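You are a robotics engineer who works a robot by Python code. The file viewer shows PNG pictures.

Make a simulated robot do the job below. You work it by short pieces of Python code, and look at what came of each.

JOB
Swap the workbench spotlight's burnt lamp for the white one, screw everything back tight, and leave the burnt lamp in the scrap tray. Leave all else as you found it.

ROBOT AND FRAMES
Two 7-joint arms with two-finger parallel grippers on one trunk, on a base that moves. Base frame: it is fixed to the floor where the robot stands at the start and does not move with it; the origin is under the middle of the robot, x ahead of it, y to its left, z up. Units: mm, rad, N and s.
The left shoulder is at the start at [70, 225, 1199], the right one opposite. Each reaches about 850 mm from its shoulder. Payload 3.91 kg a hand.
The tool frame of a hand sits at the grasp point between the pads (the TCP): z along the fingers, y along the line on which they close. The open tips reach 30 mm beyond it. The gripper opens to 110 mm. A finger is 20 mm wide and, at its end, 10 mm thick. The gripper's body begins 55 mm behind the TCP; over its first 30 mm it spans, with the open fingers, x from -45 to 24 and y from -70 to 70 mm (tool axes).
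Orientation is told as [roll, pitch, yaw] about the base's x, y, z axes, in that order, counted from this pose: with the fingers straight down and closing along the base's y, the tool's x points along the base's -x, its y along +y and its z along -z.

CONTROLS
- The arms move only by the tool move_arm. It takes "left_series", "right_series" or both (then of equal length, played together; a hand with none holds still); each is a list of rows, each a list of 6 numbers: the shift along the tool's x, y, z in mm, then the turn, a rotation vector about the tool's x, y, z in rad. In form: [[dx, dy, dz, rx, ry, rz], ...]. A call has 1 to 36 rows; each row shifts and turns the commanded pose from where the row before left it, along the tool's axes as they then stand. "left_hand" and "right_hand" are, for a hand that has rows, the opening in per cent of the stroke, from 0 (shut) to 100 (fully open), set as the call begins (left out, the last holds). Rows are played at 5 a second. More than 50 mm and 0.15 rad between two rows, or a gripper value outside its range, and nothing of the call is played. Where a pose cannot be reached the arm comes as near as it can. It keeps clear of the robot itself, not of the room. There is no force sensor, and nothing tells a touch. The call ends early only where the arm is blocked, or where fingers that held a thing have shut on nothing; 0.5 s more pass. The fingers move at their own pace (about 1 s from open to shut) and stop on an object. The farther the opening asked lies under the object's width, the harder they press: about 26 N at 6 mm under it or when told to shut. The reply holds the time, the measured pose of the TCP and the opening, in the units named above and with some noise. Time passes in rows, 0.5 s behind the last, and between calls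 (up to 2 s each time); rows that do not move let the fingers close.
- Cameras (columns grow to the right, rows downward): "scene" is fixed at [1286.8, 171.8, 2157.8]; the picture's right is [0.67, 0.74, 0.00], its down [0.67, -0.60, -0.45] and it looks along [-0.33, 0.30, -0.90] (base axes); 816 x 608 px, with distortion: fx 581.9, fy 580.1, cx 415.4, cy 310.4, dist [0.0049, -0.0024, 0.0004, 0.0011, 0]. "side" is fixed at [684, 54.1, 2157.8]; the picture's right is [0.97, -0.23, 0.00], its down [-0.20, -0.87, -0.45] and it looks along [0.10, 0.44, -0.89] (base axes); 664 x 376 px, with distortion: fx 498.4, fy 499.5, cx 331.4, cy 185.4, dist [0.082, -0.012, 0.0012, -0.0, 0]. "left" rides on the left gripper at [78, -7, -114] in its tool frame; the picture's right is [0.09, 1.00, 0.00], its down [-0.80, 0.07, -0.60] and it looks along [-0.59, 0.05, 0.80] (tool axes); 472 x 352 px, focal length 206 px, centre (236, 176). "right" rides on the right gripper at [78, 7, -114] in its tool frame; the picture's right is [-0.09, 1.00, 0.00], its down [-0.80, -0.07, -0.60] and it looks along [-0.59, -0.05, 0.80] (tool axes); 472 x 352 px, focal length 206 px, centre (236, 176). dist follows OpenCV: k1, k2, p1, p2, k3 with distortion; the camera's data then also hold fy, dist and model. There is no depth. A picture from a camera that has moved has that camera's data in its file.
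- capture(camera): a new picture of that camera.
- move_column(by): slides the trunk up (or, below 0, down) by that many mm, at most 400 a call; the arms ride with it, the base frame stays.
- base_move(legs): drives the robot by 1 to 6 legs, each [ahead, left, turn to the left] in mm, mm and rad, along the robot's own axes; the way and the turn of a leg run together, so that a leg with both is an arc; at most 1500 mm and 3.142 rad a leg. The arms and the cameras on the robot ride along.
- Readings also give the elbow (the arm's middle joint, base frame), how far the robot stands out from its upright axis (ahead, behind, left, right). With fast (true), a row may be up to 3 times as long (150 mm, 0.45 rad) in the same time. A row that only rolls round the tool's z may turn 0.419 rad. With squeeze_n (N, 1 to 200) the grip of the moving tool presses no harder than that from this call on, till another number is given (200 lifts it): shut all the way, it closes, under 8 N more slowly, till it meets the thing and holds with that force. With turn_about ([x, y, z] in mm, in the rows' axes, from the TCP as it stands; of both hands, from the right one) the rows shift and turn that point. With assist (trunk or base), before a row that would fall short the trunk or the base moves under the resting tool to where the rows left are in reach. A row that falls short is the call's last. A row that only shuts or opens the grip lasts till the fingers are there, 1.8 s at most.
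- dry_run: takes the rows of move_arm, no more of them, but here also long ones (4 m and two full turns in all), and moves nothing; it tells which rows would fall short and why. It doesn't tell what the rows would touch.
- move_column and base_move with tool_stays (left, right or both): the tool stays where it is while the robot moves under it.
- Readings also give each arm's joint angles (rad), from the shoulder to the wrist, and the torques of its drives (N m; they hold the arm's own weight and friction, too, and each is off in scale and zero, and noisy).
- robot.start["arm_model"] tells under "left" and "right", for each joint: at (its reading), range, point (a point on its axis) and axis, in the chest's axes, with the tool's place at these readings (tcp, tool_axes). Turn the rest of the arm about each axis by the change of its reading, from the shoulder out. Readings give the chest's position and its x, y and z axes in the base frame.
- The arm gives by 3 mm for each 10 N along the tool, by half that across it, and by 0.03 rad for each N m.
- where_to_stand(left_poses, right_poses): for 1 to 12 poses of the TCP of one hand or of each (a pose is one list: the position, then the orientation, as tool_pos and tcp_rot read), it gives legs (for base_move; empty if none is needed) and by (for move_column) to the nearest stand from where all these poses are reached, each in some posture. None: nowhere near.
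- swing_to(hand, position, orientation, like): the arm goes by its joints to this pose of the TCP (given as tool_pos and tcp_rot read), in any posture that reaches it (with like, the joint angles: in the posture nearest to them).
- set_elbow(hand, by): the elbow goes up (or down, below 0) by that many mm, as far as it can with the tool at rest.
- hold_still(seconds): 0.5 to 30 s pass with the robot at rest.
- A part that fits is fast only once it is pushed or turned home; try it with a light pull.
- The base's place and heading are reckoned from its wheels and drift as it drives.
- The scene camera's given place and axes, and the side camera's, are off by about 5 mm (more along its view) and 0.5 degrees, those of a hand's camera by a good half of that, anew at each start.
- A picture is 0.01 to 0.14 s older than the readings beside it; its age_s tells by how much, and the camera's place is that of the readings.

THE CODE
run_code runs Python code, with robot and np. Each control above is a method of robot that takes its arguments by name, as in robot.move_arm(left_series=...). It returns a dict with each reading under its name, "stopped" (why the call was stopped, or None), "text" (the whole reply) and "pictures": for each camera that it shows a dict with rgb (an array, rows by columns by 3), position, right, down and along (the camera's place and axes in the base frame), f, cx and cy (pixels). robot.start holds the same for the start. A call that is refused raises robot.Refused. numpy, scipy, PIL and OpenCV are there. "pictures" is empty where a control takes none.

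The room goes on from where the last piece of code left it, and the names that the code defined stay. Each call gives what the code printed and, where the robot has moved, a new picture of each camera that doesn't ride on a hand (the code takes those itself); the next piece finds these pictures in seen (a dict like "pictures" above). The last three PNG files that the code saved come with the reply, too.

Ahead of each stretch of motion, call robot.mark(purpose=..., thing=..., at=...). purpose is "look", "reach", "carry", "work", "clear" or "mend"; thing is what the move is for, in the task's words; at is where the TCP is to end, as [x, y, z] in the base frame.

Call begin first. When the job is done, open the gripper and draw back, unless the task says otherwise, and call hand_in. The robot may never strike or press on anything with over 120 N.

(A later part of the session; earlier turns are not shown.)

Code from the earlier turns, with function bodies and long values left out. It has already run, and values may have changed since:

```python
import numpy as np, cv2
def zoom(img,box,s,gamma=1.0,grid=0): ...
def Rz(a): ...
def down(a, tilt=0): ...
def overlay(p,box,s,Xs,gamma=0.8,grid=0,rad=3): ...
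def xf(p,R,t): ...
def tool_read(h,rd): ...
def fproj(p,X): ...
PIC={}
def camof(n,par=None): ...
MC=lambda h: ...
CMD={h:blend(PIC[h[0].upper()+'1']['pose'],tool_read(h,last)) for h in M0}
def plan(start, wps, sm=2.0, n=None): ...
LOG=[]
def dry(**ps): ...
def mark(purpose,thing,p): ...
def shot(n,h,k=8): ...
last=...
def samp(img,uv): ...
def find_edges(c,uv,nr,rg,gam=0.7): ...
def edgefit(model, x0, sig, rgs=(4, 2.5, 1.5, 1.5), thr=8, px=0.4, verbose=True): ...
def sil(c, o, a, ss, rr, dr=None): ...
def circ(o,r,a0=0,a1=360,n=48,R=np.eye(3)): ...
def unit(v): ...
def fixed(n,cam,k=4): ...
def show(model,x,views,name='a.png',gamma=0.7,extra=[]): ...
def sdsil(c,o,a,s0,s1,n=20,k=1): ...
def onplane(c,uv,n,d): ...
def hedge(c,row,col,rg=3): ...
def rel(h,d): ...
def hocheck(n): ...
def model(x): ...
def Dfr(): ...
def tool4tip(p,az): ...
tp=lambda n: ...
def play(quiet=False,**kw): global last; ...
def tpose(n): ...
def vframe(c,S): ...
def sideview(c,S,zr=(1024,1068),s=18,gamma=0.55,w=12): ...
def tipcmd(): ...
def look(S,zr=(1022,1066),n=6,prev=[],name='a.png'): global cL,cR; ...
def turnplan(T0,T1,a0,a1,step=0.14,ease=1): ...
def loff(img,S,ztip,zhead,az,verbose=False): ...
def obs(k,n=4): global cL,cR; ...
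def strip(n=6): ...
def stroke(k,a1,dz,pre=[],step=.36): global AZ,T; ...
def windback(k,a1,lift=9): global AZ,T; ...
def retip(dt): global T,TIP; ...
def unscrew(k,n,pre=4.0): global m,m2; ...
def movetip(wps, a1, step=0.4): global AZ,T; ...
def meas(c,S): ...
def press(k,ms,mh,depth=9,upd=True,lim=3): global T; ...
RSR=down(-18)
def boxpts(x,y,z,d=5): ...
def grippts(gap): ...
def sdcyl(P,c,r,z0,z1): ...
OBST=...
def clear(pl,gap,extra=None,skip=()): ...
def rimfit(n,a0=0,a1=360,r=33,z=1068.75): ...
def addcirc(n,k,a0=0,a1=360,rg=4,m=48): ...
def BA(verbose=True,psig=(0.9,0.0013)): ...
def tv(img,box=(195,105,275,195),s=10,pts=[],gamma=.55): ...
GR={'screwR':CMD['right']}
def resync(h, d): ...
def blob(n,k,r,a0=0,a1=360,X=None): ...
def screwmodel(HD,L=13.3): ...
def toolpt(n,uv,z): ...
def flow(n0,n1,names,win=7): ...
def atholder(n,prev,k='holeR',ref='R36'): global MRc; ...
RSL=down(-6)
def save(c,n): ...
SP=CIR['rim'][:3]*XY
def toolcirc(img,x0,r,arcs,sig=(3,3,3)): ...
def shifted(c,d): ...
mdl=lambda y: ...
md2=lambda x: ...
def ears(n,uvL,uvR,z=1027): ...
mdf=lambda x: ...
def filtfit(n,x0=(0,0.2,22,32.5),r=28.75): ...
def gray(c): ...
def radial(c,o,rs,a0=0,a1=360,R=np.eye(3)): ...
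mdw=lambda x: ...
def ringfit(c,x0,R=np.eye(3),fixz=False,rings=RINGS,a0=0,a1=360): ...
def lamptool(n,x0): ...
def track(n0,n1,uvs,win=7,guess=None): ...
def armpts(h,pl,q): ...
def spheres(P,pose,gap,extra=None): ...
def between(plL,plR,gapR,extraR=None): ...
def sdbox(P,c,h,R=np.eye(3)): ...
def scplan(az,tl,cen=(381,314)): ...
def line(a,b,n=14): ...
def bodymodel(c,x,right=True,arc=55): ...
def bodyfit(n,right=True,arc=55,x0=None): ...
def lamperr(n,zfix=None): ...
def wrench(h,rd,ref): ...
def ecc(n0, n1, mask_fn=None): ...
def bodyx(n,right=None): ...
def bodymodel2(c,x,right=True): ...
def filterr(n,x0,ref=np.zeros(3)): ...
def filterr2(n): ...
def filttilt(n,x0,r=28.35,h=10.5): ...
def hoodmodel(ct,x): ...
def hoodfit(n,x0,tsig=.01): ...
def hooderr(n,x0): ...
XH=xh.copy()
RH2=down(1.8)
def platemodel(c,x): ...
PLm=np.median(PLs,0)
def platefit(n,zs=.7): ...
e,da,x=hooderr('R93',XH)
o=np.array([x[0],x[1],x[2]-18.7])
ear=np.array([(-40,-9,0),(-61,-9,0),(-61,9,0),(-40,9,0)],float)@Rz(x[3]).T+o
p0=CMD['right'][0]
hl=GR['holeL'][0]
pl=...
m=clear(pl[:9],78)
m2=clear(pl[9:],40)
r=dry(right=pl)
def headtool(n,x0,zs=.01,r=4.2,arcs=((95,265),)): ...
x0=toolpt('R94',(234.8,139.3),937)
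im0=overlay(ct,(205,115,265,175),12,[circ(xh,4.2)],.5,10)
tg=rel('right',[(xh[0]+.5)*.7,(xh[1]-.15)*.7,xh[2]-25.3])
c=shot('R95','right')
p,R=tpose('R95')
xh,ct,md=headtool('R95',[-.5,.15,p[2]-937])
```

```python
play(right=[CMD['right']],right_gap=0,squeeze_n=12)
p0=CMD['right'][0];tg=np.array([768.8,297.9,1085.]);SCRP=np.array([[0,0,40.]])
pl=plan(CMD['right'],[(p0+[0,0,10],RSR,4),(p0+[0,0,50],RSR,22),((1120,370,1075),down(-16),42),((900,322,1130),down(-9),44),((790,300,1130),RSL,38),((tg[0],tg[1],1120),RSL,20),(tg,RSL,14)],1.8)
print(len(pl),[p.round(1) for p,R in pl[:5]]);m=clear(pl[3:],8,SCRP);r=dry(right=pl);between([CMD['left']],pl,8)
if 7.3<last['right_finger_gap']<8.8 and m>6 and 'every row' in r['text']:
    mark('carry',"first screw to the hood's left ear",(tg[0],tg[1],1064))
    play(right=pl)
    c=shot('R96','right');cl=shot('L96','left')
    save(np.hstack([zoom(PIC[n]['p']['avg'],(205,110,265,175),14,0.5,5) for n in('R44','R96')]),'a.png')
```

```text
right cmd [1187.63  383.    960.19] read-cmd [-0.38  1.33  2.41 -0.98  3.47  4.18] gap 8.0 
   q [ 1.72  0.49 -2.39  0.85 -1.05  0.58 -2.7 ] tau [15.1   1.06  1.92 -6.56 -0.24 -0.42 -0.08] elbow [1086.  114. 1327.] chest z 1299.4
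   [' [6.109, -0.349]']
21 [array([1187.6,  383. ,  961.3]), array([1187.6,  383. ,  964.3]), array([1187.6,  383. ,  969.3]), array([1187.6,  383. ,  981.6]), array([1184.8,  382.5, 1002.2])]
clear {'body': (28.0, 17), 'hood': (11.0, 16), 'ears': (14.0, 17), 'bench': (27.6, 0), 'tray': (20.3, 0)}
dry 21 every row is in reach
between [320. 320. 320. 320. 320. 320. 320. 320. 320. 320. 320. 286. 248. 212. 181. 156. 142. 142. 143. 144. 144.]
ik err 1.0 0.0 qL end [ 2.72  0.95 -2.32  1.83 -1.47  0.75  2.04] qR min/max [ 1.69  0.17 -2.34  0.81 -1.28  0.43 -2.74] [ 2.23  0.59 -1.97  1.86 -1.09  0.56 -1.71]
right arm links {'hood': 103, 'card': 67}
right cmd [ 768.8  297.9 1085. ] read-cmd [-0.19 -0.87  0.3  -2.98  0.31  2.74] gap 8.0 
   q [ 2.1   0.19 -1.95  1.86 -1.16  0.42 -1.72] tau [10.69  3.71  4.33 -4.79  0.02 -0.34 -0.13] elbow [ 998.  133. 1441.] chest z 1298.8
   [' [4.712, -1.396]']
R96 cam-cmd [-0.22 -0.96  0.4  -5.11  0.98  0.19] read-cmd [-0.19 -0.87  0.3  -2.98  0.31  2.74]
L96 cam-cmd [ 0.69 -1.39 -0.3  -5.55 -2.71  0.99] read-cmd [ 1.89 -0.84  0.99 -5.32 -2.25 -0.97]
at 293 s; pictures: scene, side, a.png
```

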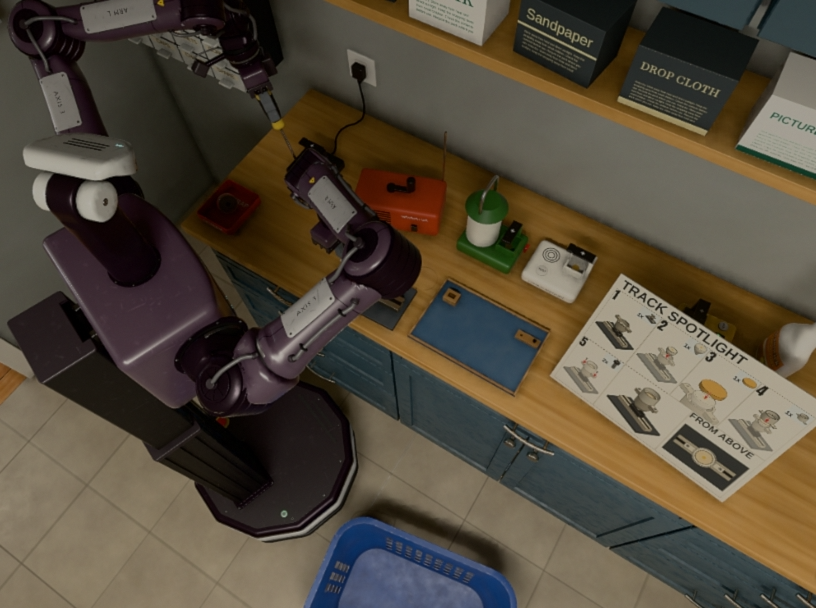

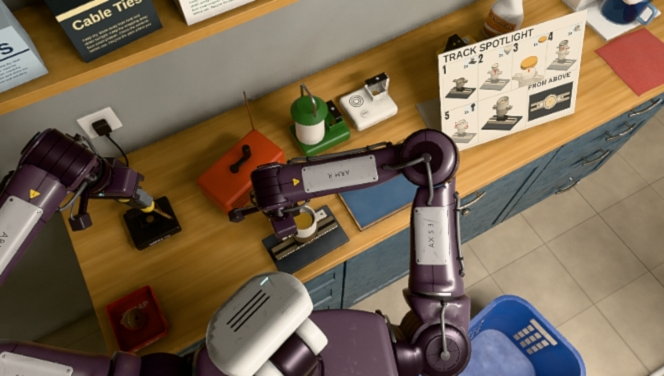

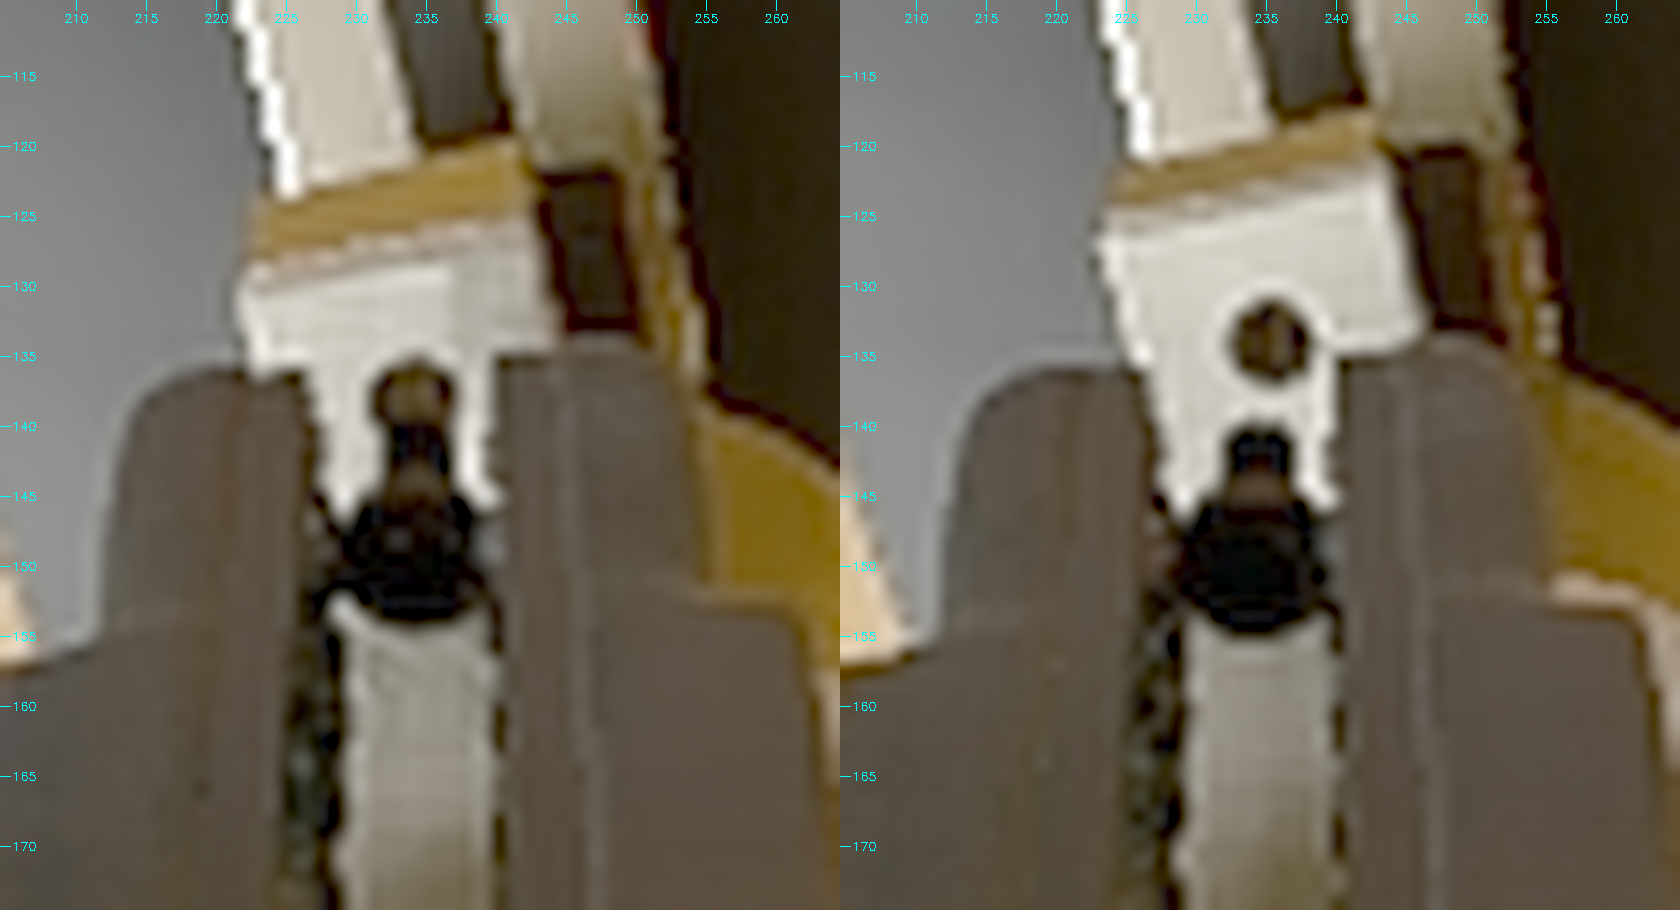

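```python
def platefit2(n,use=(0,1,2,3,6,7)):
    k=camof(n)
    return edgefit(lambda x:[platemodel(k,x)[i] for i in use],[822.7,298.9,1045.7,2.15,*PLm],[3,3,.8,.15]+[1e-3]*len(PLm),rgs=(3,2,1.2,1.2),thr=4,verbose=False)
for n in('R41','R42','R43','R44','R96'):
    x=platefit2(n);p,R=tpose(n);h=x[:3]+Rz(x[3])@[-51.85,0,-15.6];print(n,x[:4],'thread axis at ear top, tool',R.T@(h-p))
hz=(R.T@(h-p))[2]
for n,z in(('R42',25),('R44',25),('R96',25.3)): headtool(n,[-.5,.15,z],arcs=((130,230),))
ct=dict(MC('right'),avg=PIC['R96']['p']['avg'])
hole=edgefit(lambda x:[(ct,circ(x[:3],x[3],0,360,30))],[*toolpt('R96',(235.2,134),p[2]-hz),2.8],[2,2,.01,.5],rgs=(2,1.2,1.2))
tip=edgefit(lambda x:[(ct,circ(x[:3],x[3],-90,90,20)),(ct,line(x[:3]+[0,x[3],0],x[:3]+[0,x[3],-3],6)),(ct,line(x[:3]+[0,-x[3],0],x[:3]+[0,-x[3],-3],6))],[-.6,.1,38.6,2],[2,2,.01,.5],rgs=(2,1.2,1.2))
save(overlay(ct,(215,120,255,165),20,[circ(hole[:3],hole[3]),circ(tip[:3],tip[3],-90,90),R.T@(h-p)],.5,5),'a.png')
uv=fproj(cl,[771,297,1040])[0].round().astype(int);save(overlay(cl,(uv[0]-22,uv[1]-22,uv[0]+22,uv[1]+22),20,[p+R@tip[:3],h],0.6,10),'b.png')
```

```text
R41 [ 820.9   299.07 1045.44    1.94] thread axis at ear top, tool [ 0.75  0.31 52.42]
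R42 [ 821.01  299.02 1045.95    1.88] thread axis at ear top, tool [ 0.58 -0.35 32.59]
R43 [ 820.72  298.18 1045.73    1.83] thread axis at ear top, tool [ 1.12  0.04 33.35]
R44 [ 821.46  297.43 1045.29    1.87] thread axis at ear top, tool [-0.37 -0.48 49.83]
R96 [ 821.29  298.89 1044.87    1.92] thread axis at ear top, tool [-0.86  0.48 56.08]
R42 fit [-1.01  0.15 25.  ] sd [0.08 0.13 0.01] mad px 0.1
R44 fit [-0.16  0.23 25.  ] sd [0.08 0.14 0.01] mad px 0.0
R96 fit [-0.9   0.03 25.3 ] sd [0.08 0.14 0.01] mad px 0.1
fit [-2.02  0.82 56.08  2.79] sd [0.11 0.1  0.01 0.07] mad px 0.1
fit [-0.74  0.2  38.6   2.23] sd [0.16 0.07 0.01 0.08] mad px 0.01
at 293 s; pictures: a.png, b.png
```

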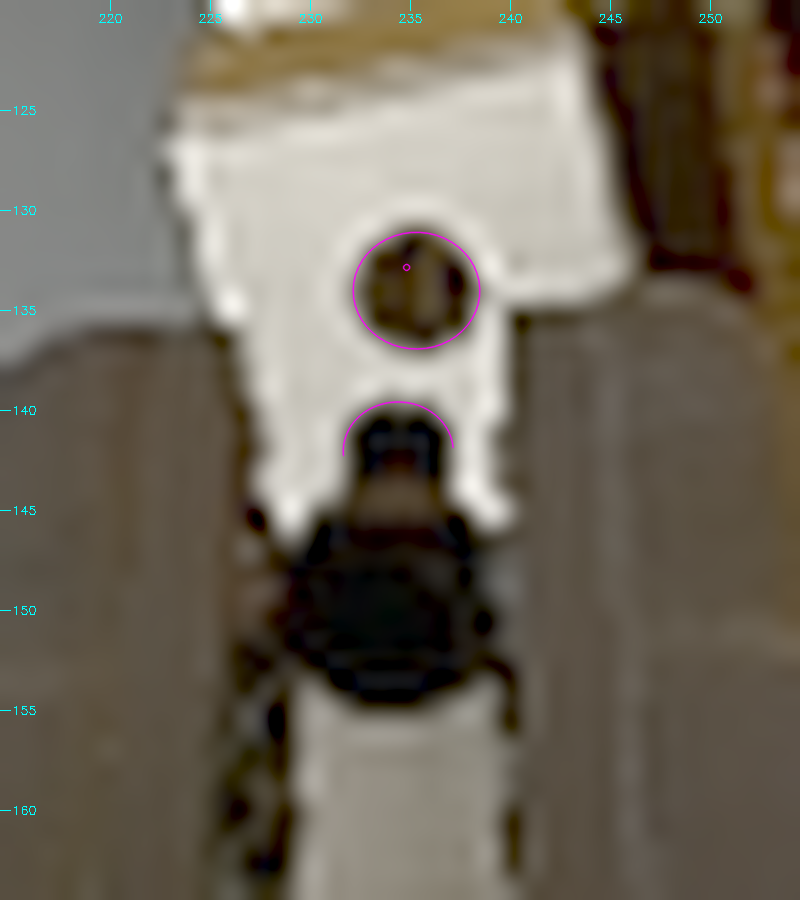

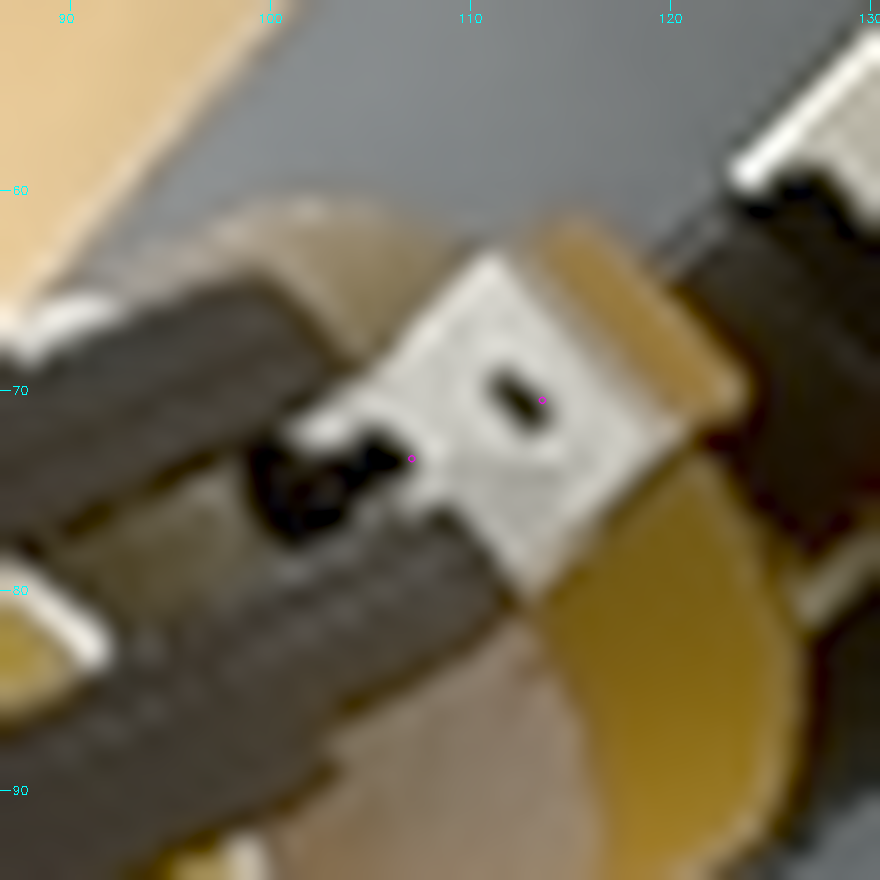

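```python
def earmodel(ct,x,R,s=-1):
    # x: hole centre (tool), then end offset, two side offsets ; R: body axes in tool frame
    o=np.array(x[:3]);L=[line((s*x[3],-7,-11),(s*x[3],7,-11),14),line((s*x[4],-7,0),(s*x[4],7,0),14),line((s*8,x[5],0),(s*3,x[5],0),8),line((s*8,x[6],0),(s*3,x[6],0),8)]
    return [(ct,X@R.T+o) for X in L]
REF=last
tg=rel('right',[-1.2*.6,.65*.6,13.5])
play(right=plan(CMD['right'],[(tg[0],RSL,5)],1.5))
c=shot('R97','right');cl=shot('L97','left')
def holeL(n):
    x=platefit2(n);p,R=tpose(n);h=R.T@(x[:3]+Rz(x[3])@[-51.85,0,-15.6]-p)+[-1.16,.34,0];print(n,'hole by plate',h);return h
h=holeL('R97');ct=dict(MC('right'),avg=c['avg'])
save(overlay(ct,(215,120,255,165),20,[circ(h,2.8),circ(tip[:3],tip[3],-90,90)],.45,5),'a.png')
save(zoom(cl['avg'],(uv[0]-22,uv[1]-22,uv[0]+22,uv[1]+22),20,0.6,10),'b.png')
```

```text
right cmd [ 769.56  298.21 1071.5 ] read-cmd [ 0.27 -2.37  1.5  -4.97  0.52  2.74] gap 8.0 
   q [ 2.07  0.19 -1.97  1.86 -1.15  0.39 -1.72] tau [10.99  3.82  4.35 -4.31  0.03 -0.39 -0.1 ] elbow [ 997.  139. 1437.] chest z 1298.8
   [' [4.712, -1.396]']
R97 cam-cmd [ 0.13 -0.99  0.91 -6.46 -0.14 -1.19] read-cmd [ 0.27 -2.37  1.5  -4.97  0.52  2.74]
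L97 cam-cmd [ 0.76 -1.42 -0.31 -5.53 -2.49  0.93] read-cmd [ 1.98 -0.86  0.89 -4.47  0.77 -1.58]
R97 hole by plate [-0.49 -0.36 43.45]
at 294 s; pictures: scene, side, a.png, b.png
```

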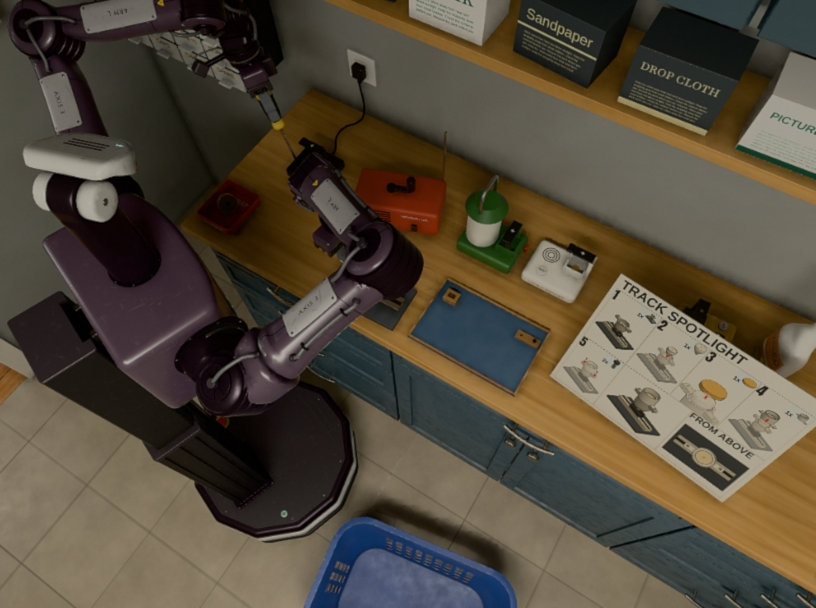

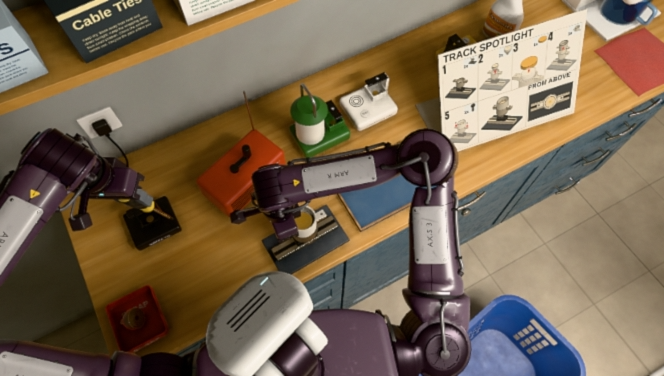

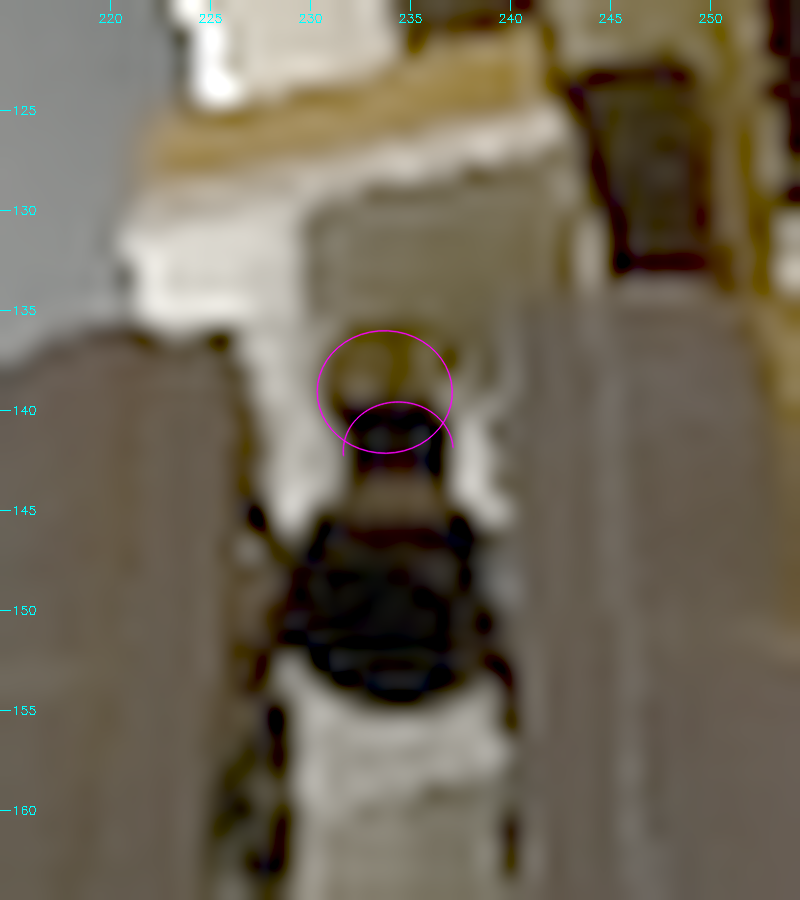

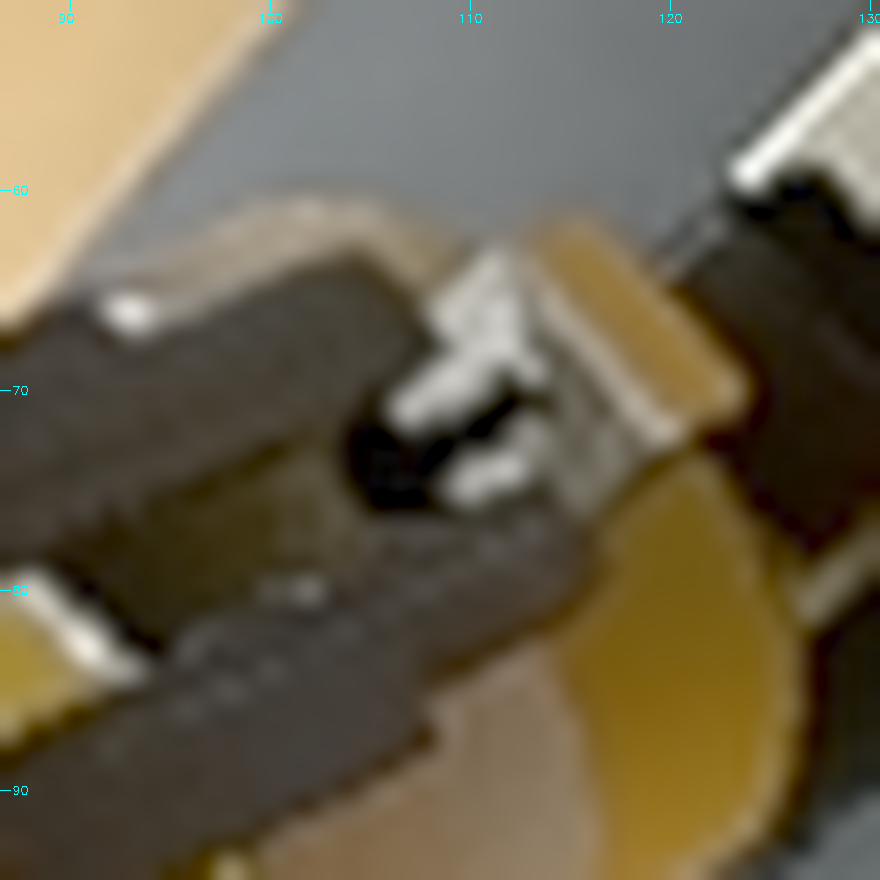

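```python
REF=last
tg=rel('right',[.2,-.12,7.5])
play(right=plan(CMD['right'],[(tg[0],RSL,2)],1.2))
c=shot('R98','right');cl=shot('L98','left');print('force on hand',wrench('right',last,REF))
h=holeL('R98');headtool('R98',[-.9,.1,25.3],arcs=((130,230),));ct=dict(MC('right'),avg=c['avg'])
save(np.hstack([overlay(ct,(215,120,255,164),20,[circ(h,2.8,-100,100)],.4,5),zoom(cl['avg'],(uv[0]-22,uv[1]-22,uv[0]+22,uv[1]+22),20,0.5,10)]),'a.png')
```

```text
right cmd [ 769.35  298.11 1064.  ] read-cmd [ 0.56 -1.99  1.   -4.97  0.52  2.74] gap 8.0 
   q [ 2.06  0.18 -1.98  1.86 -1.14  0.38 -1.72] tau [10.63  2.73  4.18 -4.83  0.05 -0.4  -0.13] elbow [ 998.  141. 1430.] chest z 1298.9
   [' [4.712, -1.396]']
R98 cam-cmd [-0.04 -0.98  0.72 -5.6   0.83 -0.59] read-cmd [ 0.56 -1.99  1.   -4.97  0.52  2.74]
L98 cam-cmd [ 0.71 -1.29 -0.3  -5.55 -2.62  0.94] read-cmd [ 1.89 -0.84  0.99 -3.94 -2.   -0.85]
force on hand [ 1.19 -1.6   1.17  0.31  0.33 -0.03]
R98 hole by plate [-0.6  -0.28 35.49]
R98 fit [-0.82  0.14 25.3 ] sd [0.08 0.13 0.01] mad px 0.09
at 295 s; pictures: scene, side, a.png
```

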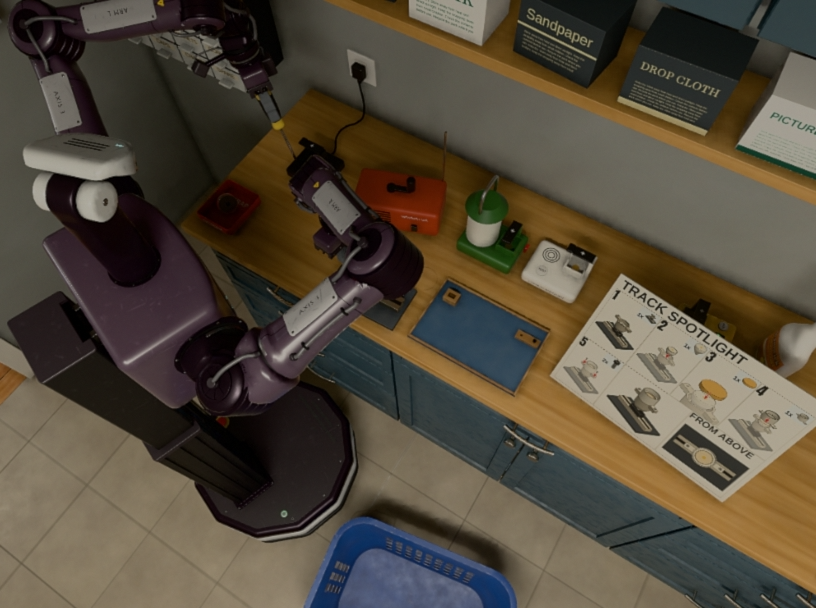

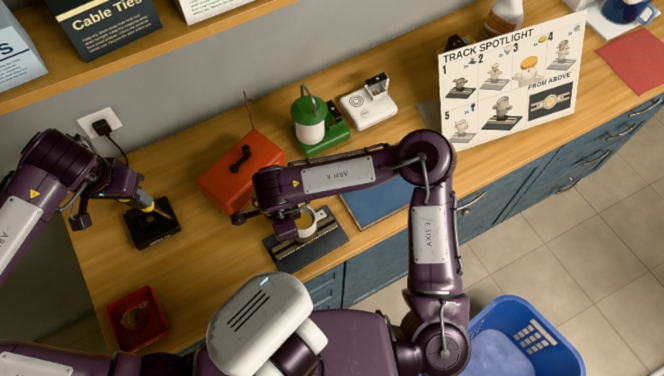

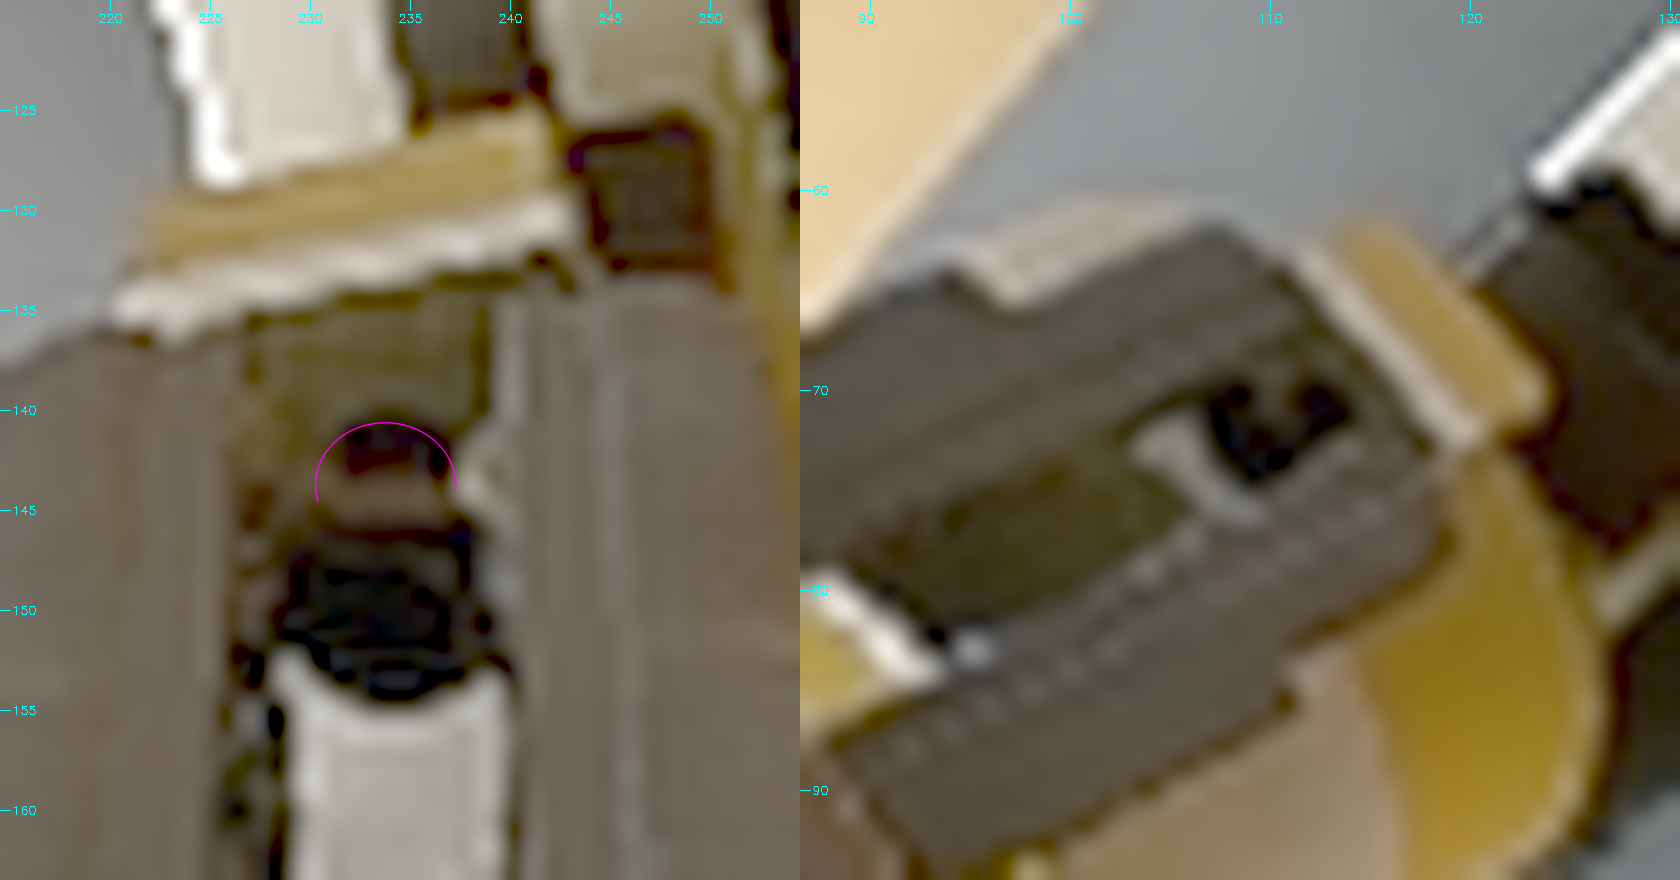

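```python
tg=rel('right',[0,0,3.4])
play(right=plan(CMD['right'],[(tg[0],RSL,1.5)],1.0))
c=shot('R99','right');cl=shot('L99','left');print('force on hand',wrench('right',last,REF))
h=holeL('R99');headtool('R99',[-.9,.1,25.3],arcs=((130,230),));holeL('R42');holeL('R43')
save(np.hstack([zoom(PIC[n]['p']['avg'],(215,120,255,164),20,.4,5) for n in('R43','R99')]),'a.png')
```

```text
right cmd [ 769.35  298.11 1060.6 ] read-cmd [ 0.63 -2.11  4.3  -1.78  2.2   0.74] gap 8.0 
   q [ 2.06  0.18 -1.98  1.85 -1.13  0.37 -1.72] tau [ 8.57  2.32  2.85 -3.57 -0.03 -0.31 -0.16] elbow [ 999.  144. 1431.] chest z 1298.3
   [' [4.712, -1.396]']
R99 cam-cmd [-0.3   0.67  4.18  0.22  2.88 -0.03] read-cmd [ 0.63 -2.11  4.3  -1.78  2.2   0.74]
L99 cam-cmd [ 0.59 -2.03 -0.16 -4.95 -2.72  0.93] read-cmd [ 0.89 -0.33  0.49 -3.94 -2.   -0.85]
force on hand [ 0.92 -0.09  6.31  0.12  0.29 -0.06]
R99 hole by plate [-0.66 -0.37 35.06]
R99 fit [-0.82  0.14 25.3 ] sd [0.08 0.13 0.01] mad px 0.09
R42 hole by plate [-0.58 -0.01 32.59]
R43 hole by plate [-0.04  0.38 33.35]
at 296 s; pictures: scene, side, a.png
```

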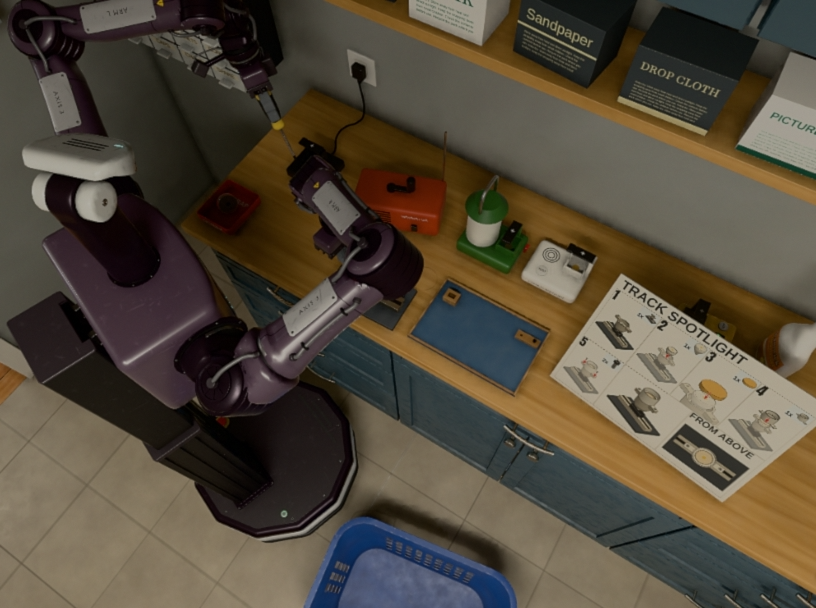

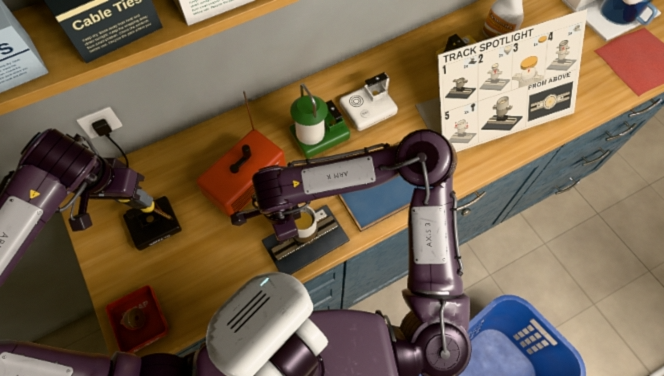

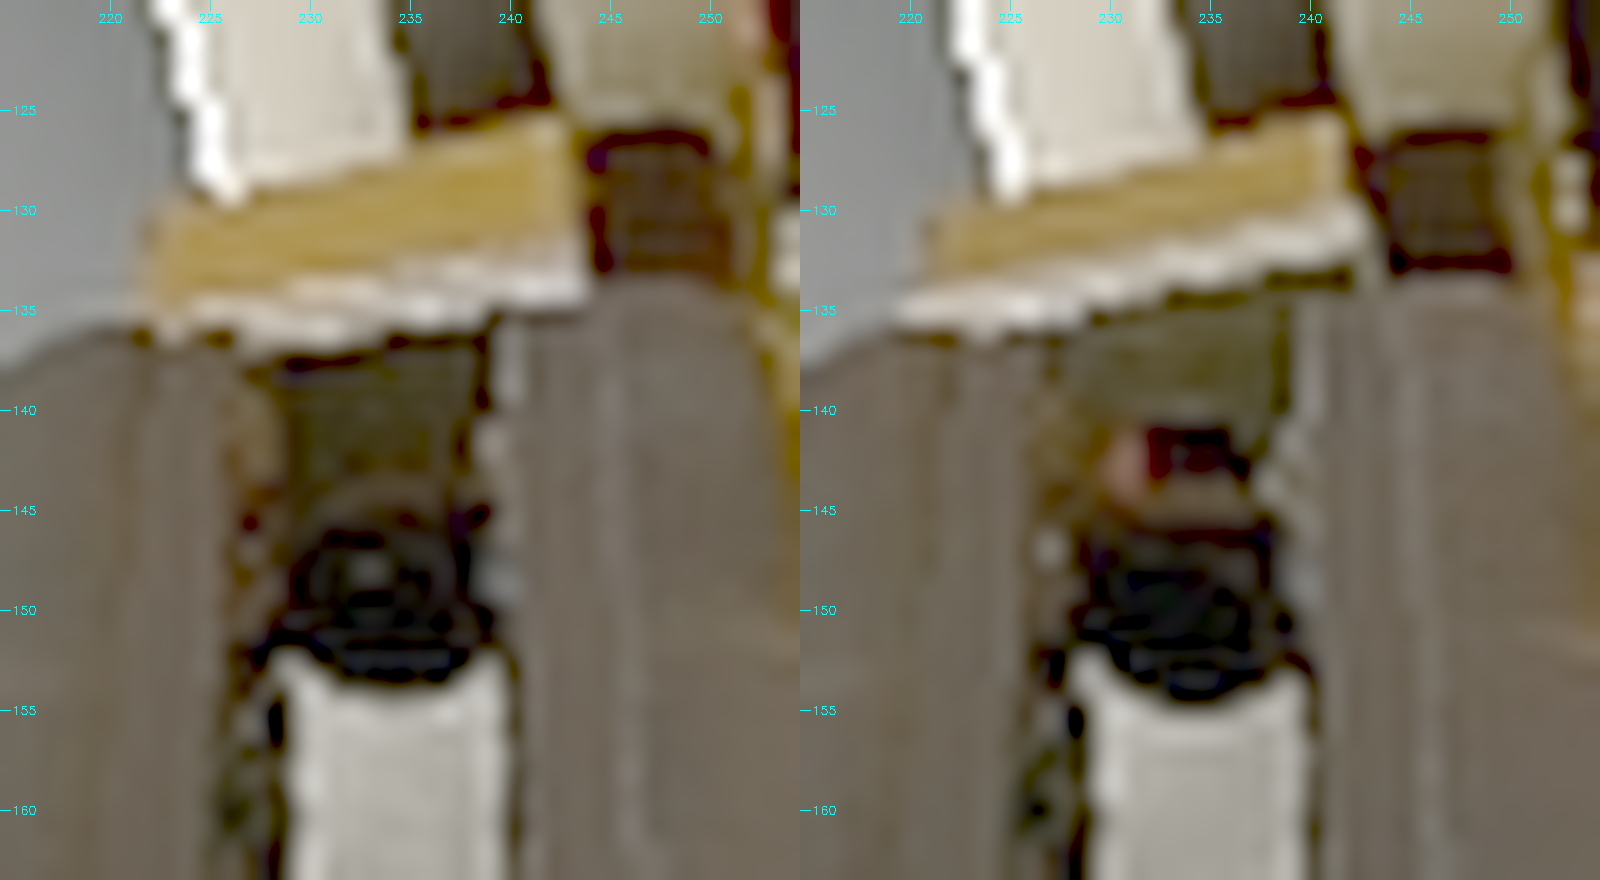

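```python
p0=CMD['right'][0]
play(right=[(p0+[0,0,1.6],RSL),(p0+[.1,-.25,2.2],RSL),(p0+[.2,-.55,2.2],RSL),(p0+[.25,-.7,1.8],RSL),(p0+[.25,-.7,.9],RSL),(p0+[.25,-.7,0],RSL)])
c=shot('R100','right');cl=shot('L100','left');print('force on hand',wrench('right',last,REF))
h=holeL('R100');headtool('R100',[-.9,.1,25.3],arcs=((130,230),))
save(np.hstack([zoom(PIC[n]['p']['avg'],(215,120,255,164),16,.4,5) for n in('R42','R99','R100')]),'a.png')
```

```text
right cmd [ 769.6   297.41 1060.6 ] read-cmd [ 0.57  0.62  3.8   0.    0.   -0.26] gap 8.0 
   q [ 2.06  0.19 -1.98  1.86 -1.14  0.37 -1.72] tau [ 8.27  1.61  2.89 -3.03  0.46 -0.18 -0.09] elbow [ 996.  142. 1430.] chest z 1298.2
   [' [4.712, -1.396]']
R100 cam-cmd [ 0.21 -0.67  3.98 -1.14  0.48  0.27] read-cmd [ 0.57  0.62  3.8   0.    0.   -0.26]
L100 cam-cmd [ 0.76 -1.79 -0.08 -5.13 -2.6   0.88] read-cmd [ 1.07 -0.07  0.59 -3.94 -2.   -0.85]
force on hand [2.81 0.36 8.27 0.06 0.24 0.01]
R100 hole by plate [ 0.52 -0.2  34.76]
R100 fit [-0.88  0.15 25.3 ] sd [0.08 0.13 0.01] mad px 0.08
at 297 s; pictures: scene, side, a.png
```

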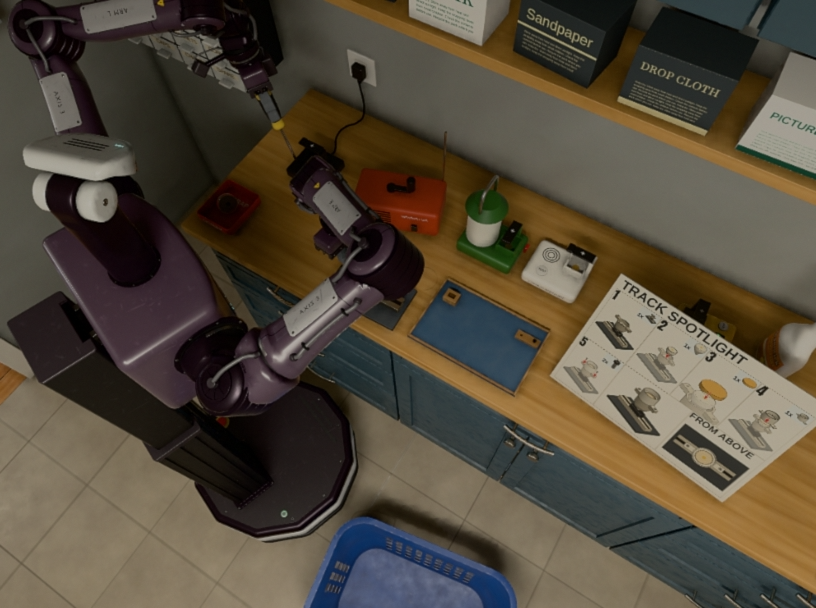

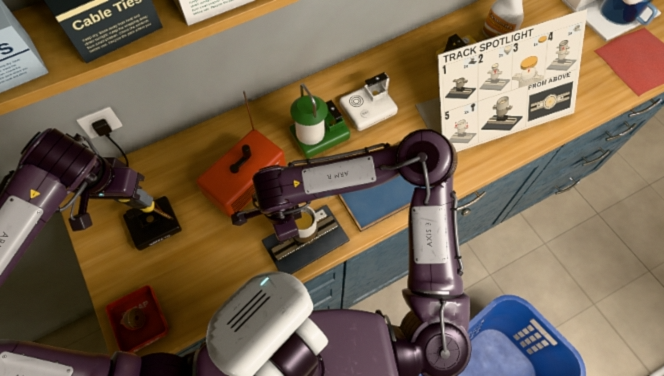

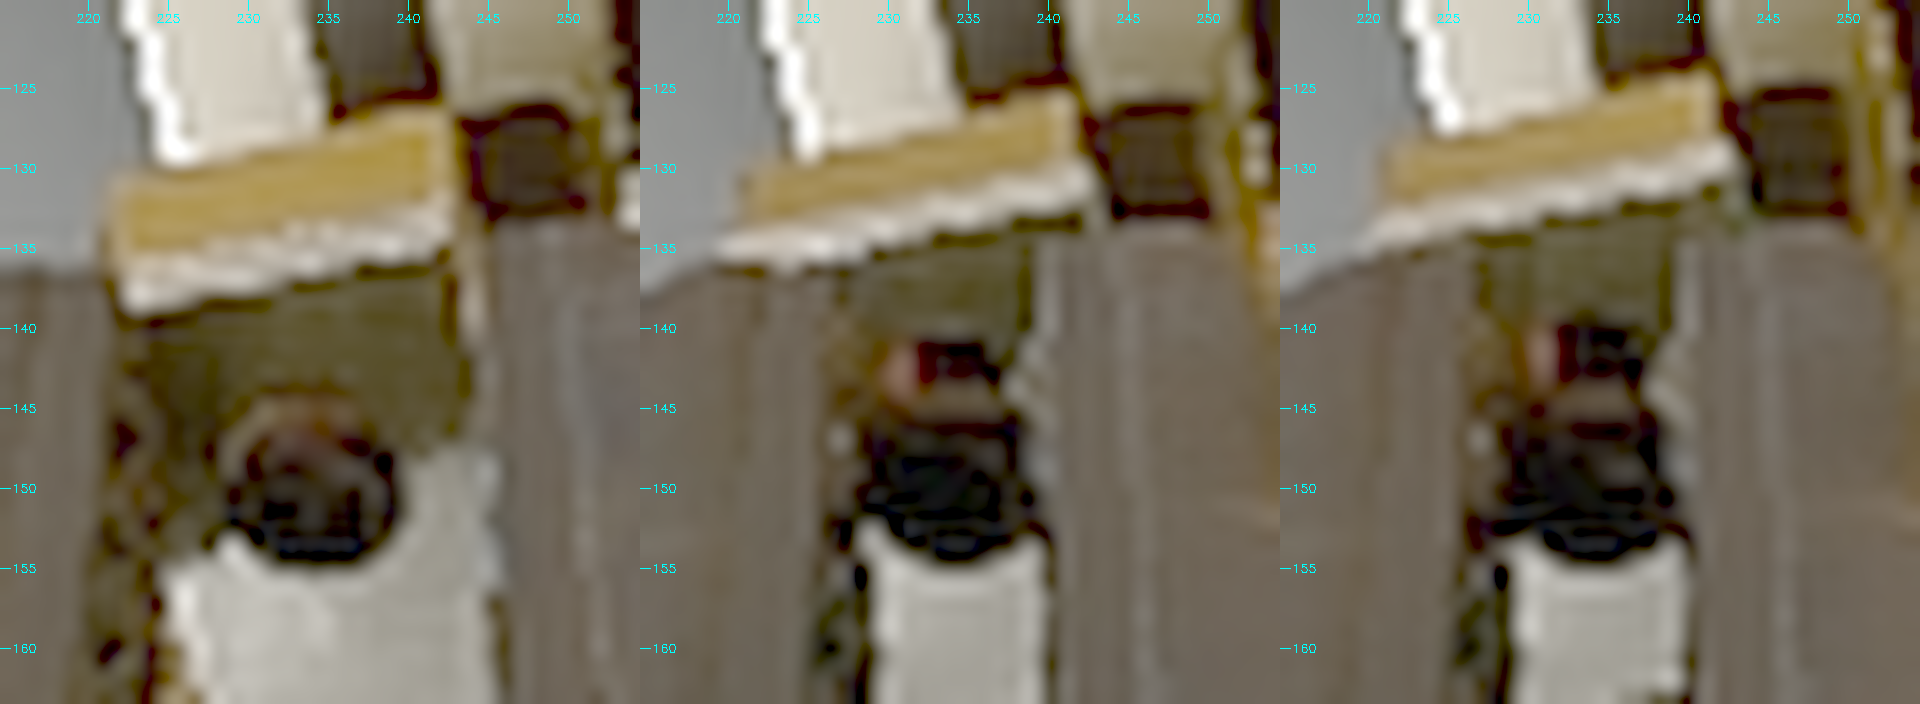

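```python
prev=None
for i,(cm,rd) in enumerate(LOG):
    p=cm['right'][0]
    if (p[0]>1170 and p[2]<990 and p[1]>370) or (abs(p[0]-769)<4 and p[2]<1090 and abs(p[1]-298)<4) or (abs(p[0]-880)<4 and p[2]<1090):
        print(i,p,'read',tool_read('right',rd)[0],'gap',rd['right_finger_gap'],np.array(rd['right_joint torques']),rd['chest position'][2])
ims=[]
for n,m in(('L96','R96'),('L97','R97'),('L99','R99'),('L100','R100')):
    ims.append(zoom(PIC[n]['p']['avg'],(92,58,126,88),14,0.55,5))
save(np.hstack(ims),'a.png')
save(np.vstack([np.hstack([cv2.putText(zoom(PIC['R%d'%i]['p']['avg'],(219,124,249,160),11,0.45,5),'R%d'%i,(40,50),0,.6,(0,255,255)) for i in rr]) for rr in((44,45,46,47,95,96),(35,36,37,38,39,40))]),'b.png')
```

```text
46 [ 881.42  299.74 1062.02] read [ 881.14  298.43 1062.2 ] gap 14.8 [11.26  1.72  4.07 -4.08 -0.26 -0.48 -0.14] 1298.9
47 [ 881.42  299.74 1062.02] read [ 881.51  297.91 1062.1 ] gap 8.1 [11.17  1.07  4.23 -3.38 -0.41 -0.28 -0.09] 1298.9
48 [ 881.42  299.74 1078.02] read [ 878.8  298.6 1077. ] gap 8.2 [11.94  0.78  4.73 -4.36 -0.18 -0.21 -0.07] 1298.9
49 [1224.36  382.12  976.08] read [1226.37  382.96  974.2 ] gap 8.2 [16.54  0.76  1.75 -7.27 -0.13 -0.33 -0.04] 1299.5
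50 [1222.62  381.64  973.08] read [1222.43  382.36  973.2 ] gap 8.2 [16.39  0.79  1.84 -7.06 -0.17 -0.37 -0.13] 1299.5
51 [1223.67  381.3   965.58] read [1225.91  380.7   966.2 ] gap 8.2 [15.98  0.9   1.71 -7.01 -0.05 -0.35 -0.05] 1299.5
52 [1223.4   381.59  961.08] read [1224.14  381.43  962.9 ] gap 8.2 [14.42  0.45  0.91 -6.84 -0.15 -0.31 -0.09] 1299.6
53 [1223.4   381.59  961.08] read [1225.12  380.52  960.8 ] gap 15.4 [16.17  0.63  1.65 -7.41  0.04 -0.31 -0.09] 1299.5
54 [ 769.2  298.  1084. ] read [ 769.97  297.05 1083.8 ] gap 15.3 [11.5   3.77  4.57 -4.58 -0.13 -0.21 -0.14] 1299.5
55 [ 768.34  299.04 1064.29] read [ 769.88  297.08 1063.3 ] gap 15.3 [11.72  3.73  4.75 -3.78 -0.06 -0.3  -0.16] 1299.5
56 [ 768.34  299.04 1064.29] read [ 770.27  296.65 1063.7 ] gap 8.1 [11.13  2.37  4.46 -3.81  0.1  -0.15 -0.11] 1299.6
57 [ 768.34  299.04 1080.29] read [ 769.06  296.07 1080.  ] gap 8.1 [11.47  3.71  4.72 -4.16 -0.2  -0.2  -0.1 ] 1299.2
58 [1184.08  384.49  975.96] read [1184.29  384.89  976.6 ] gap 8.1 [15.75 -0.12  2.58 -5.92 -0.19 -0.32 -0.03] 1300.1
59 [1185.7   383.47  962.76] read [1186.31  383.98  964.  ] gap 8.1 [14.6   0.86  2.35 -6.12 -0.02 -0.42 -0.11] 1300.2
60 [1185.41  383.25  960.76] read [1186.28  383.89  964.  ] gap 8.1 [12.87  0.34  1.7  -5.4  -0.11 -0.44 -0.09] 1298.7
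61 [1185.41  383.25  960.76] read [1187.32  383.16  961.5 ] gap 15.1 [16.17  0.62  2.59 -5.75 -0.05 -0.34 -0.03] 1300.4
62 [1185.41  383.25  984.76] read [1186.33  383.35  984.4 ] gap 15.1 [15.6  -0.18  2.6  -6.34 -0.18 -0.24 -0.14] 1300.5
111 [1186.41  383.25  982.  ] read [1184.5   384.21  984.5 ] gap 16.1 [16.17 -0.27  2.68 -6.07 -0.16 -0.32 -0.05] 1299.3
112 [1187.63  383.    960.19] read [1186.94  382.23  962.6 ] gap 16.1 [15.86 -0.36  2.67 -6.67  0.01 -0.2  -0.09] 1299.3
113 [1187.63  383.    960.19] read [1187.25  384.33  962.6 ] gap 8.0 [15.1   1.06  1.92 -6.56 -0.24 -0.42 -0.08] 1299.4
114 [ 768.8  297.9 1085. ] read [ 768.61  297.03 1085.3 ] gap 8.0 [10.69  3.71  4.33 -4.79  0.02 -0.34 -0.13] 1298.8
115 [ 769.56  298.21 1071.5 ] read [ 769.82  295.84 1073.  ] gap 8.0 [10.99  3.82  4.35 -4.31  0.03 -0.39 -0.1 ] 1298.8
116 [ 769.35  298.11 1064.  ] read [ 769.91  296.13 1065.  ] gap 8.0 [10.63  2.73  4.18 -4.83  0.05 -0.4  -0.13] 1298.9
117 [ 769.35  298.11 1060.6 ] read [ 769.98  296.   1064.9 ] gap 8.0 [ 8.57  2.32  2.85 -3.57 -0.03 -0.31 -0.16] 1298.3
118 [ 769.6   297.41 1060.6 ] read [ 770.16  298.04 1064.4 ] gap 8.0 [ 8.27  1.61  2.89 -3.03  0.46 -0.18 -0.09] 1298.2
at 297 s; pictures: a.png, b.png
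```

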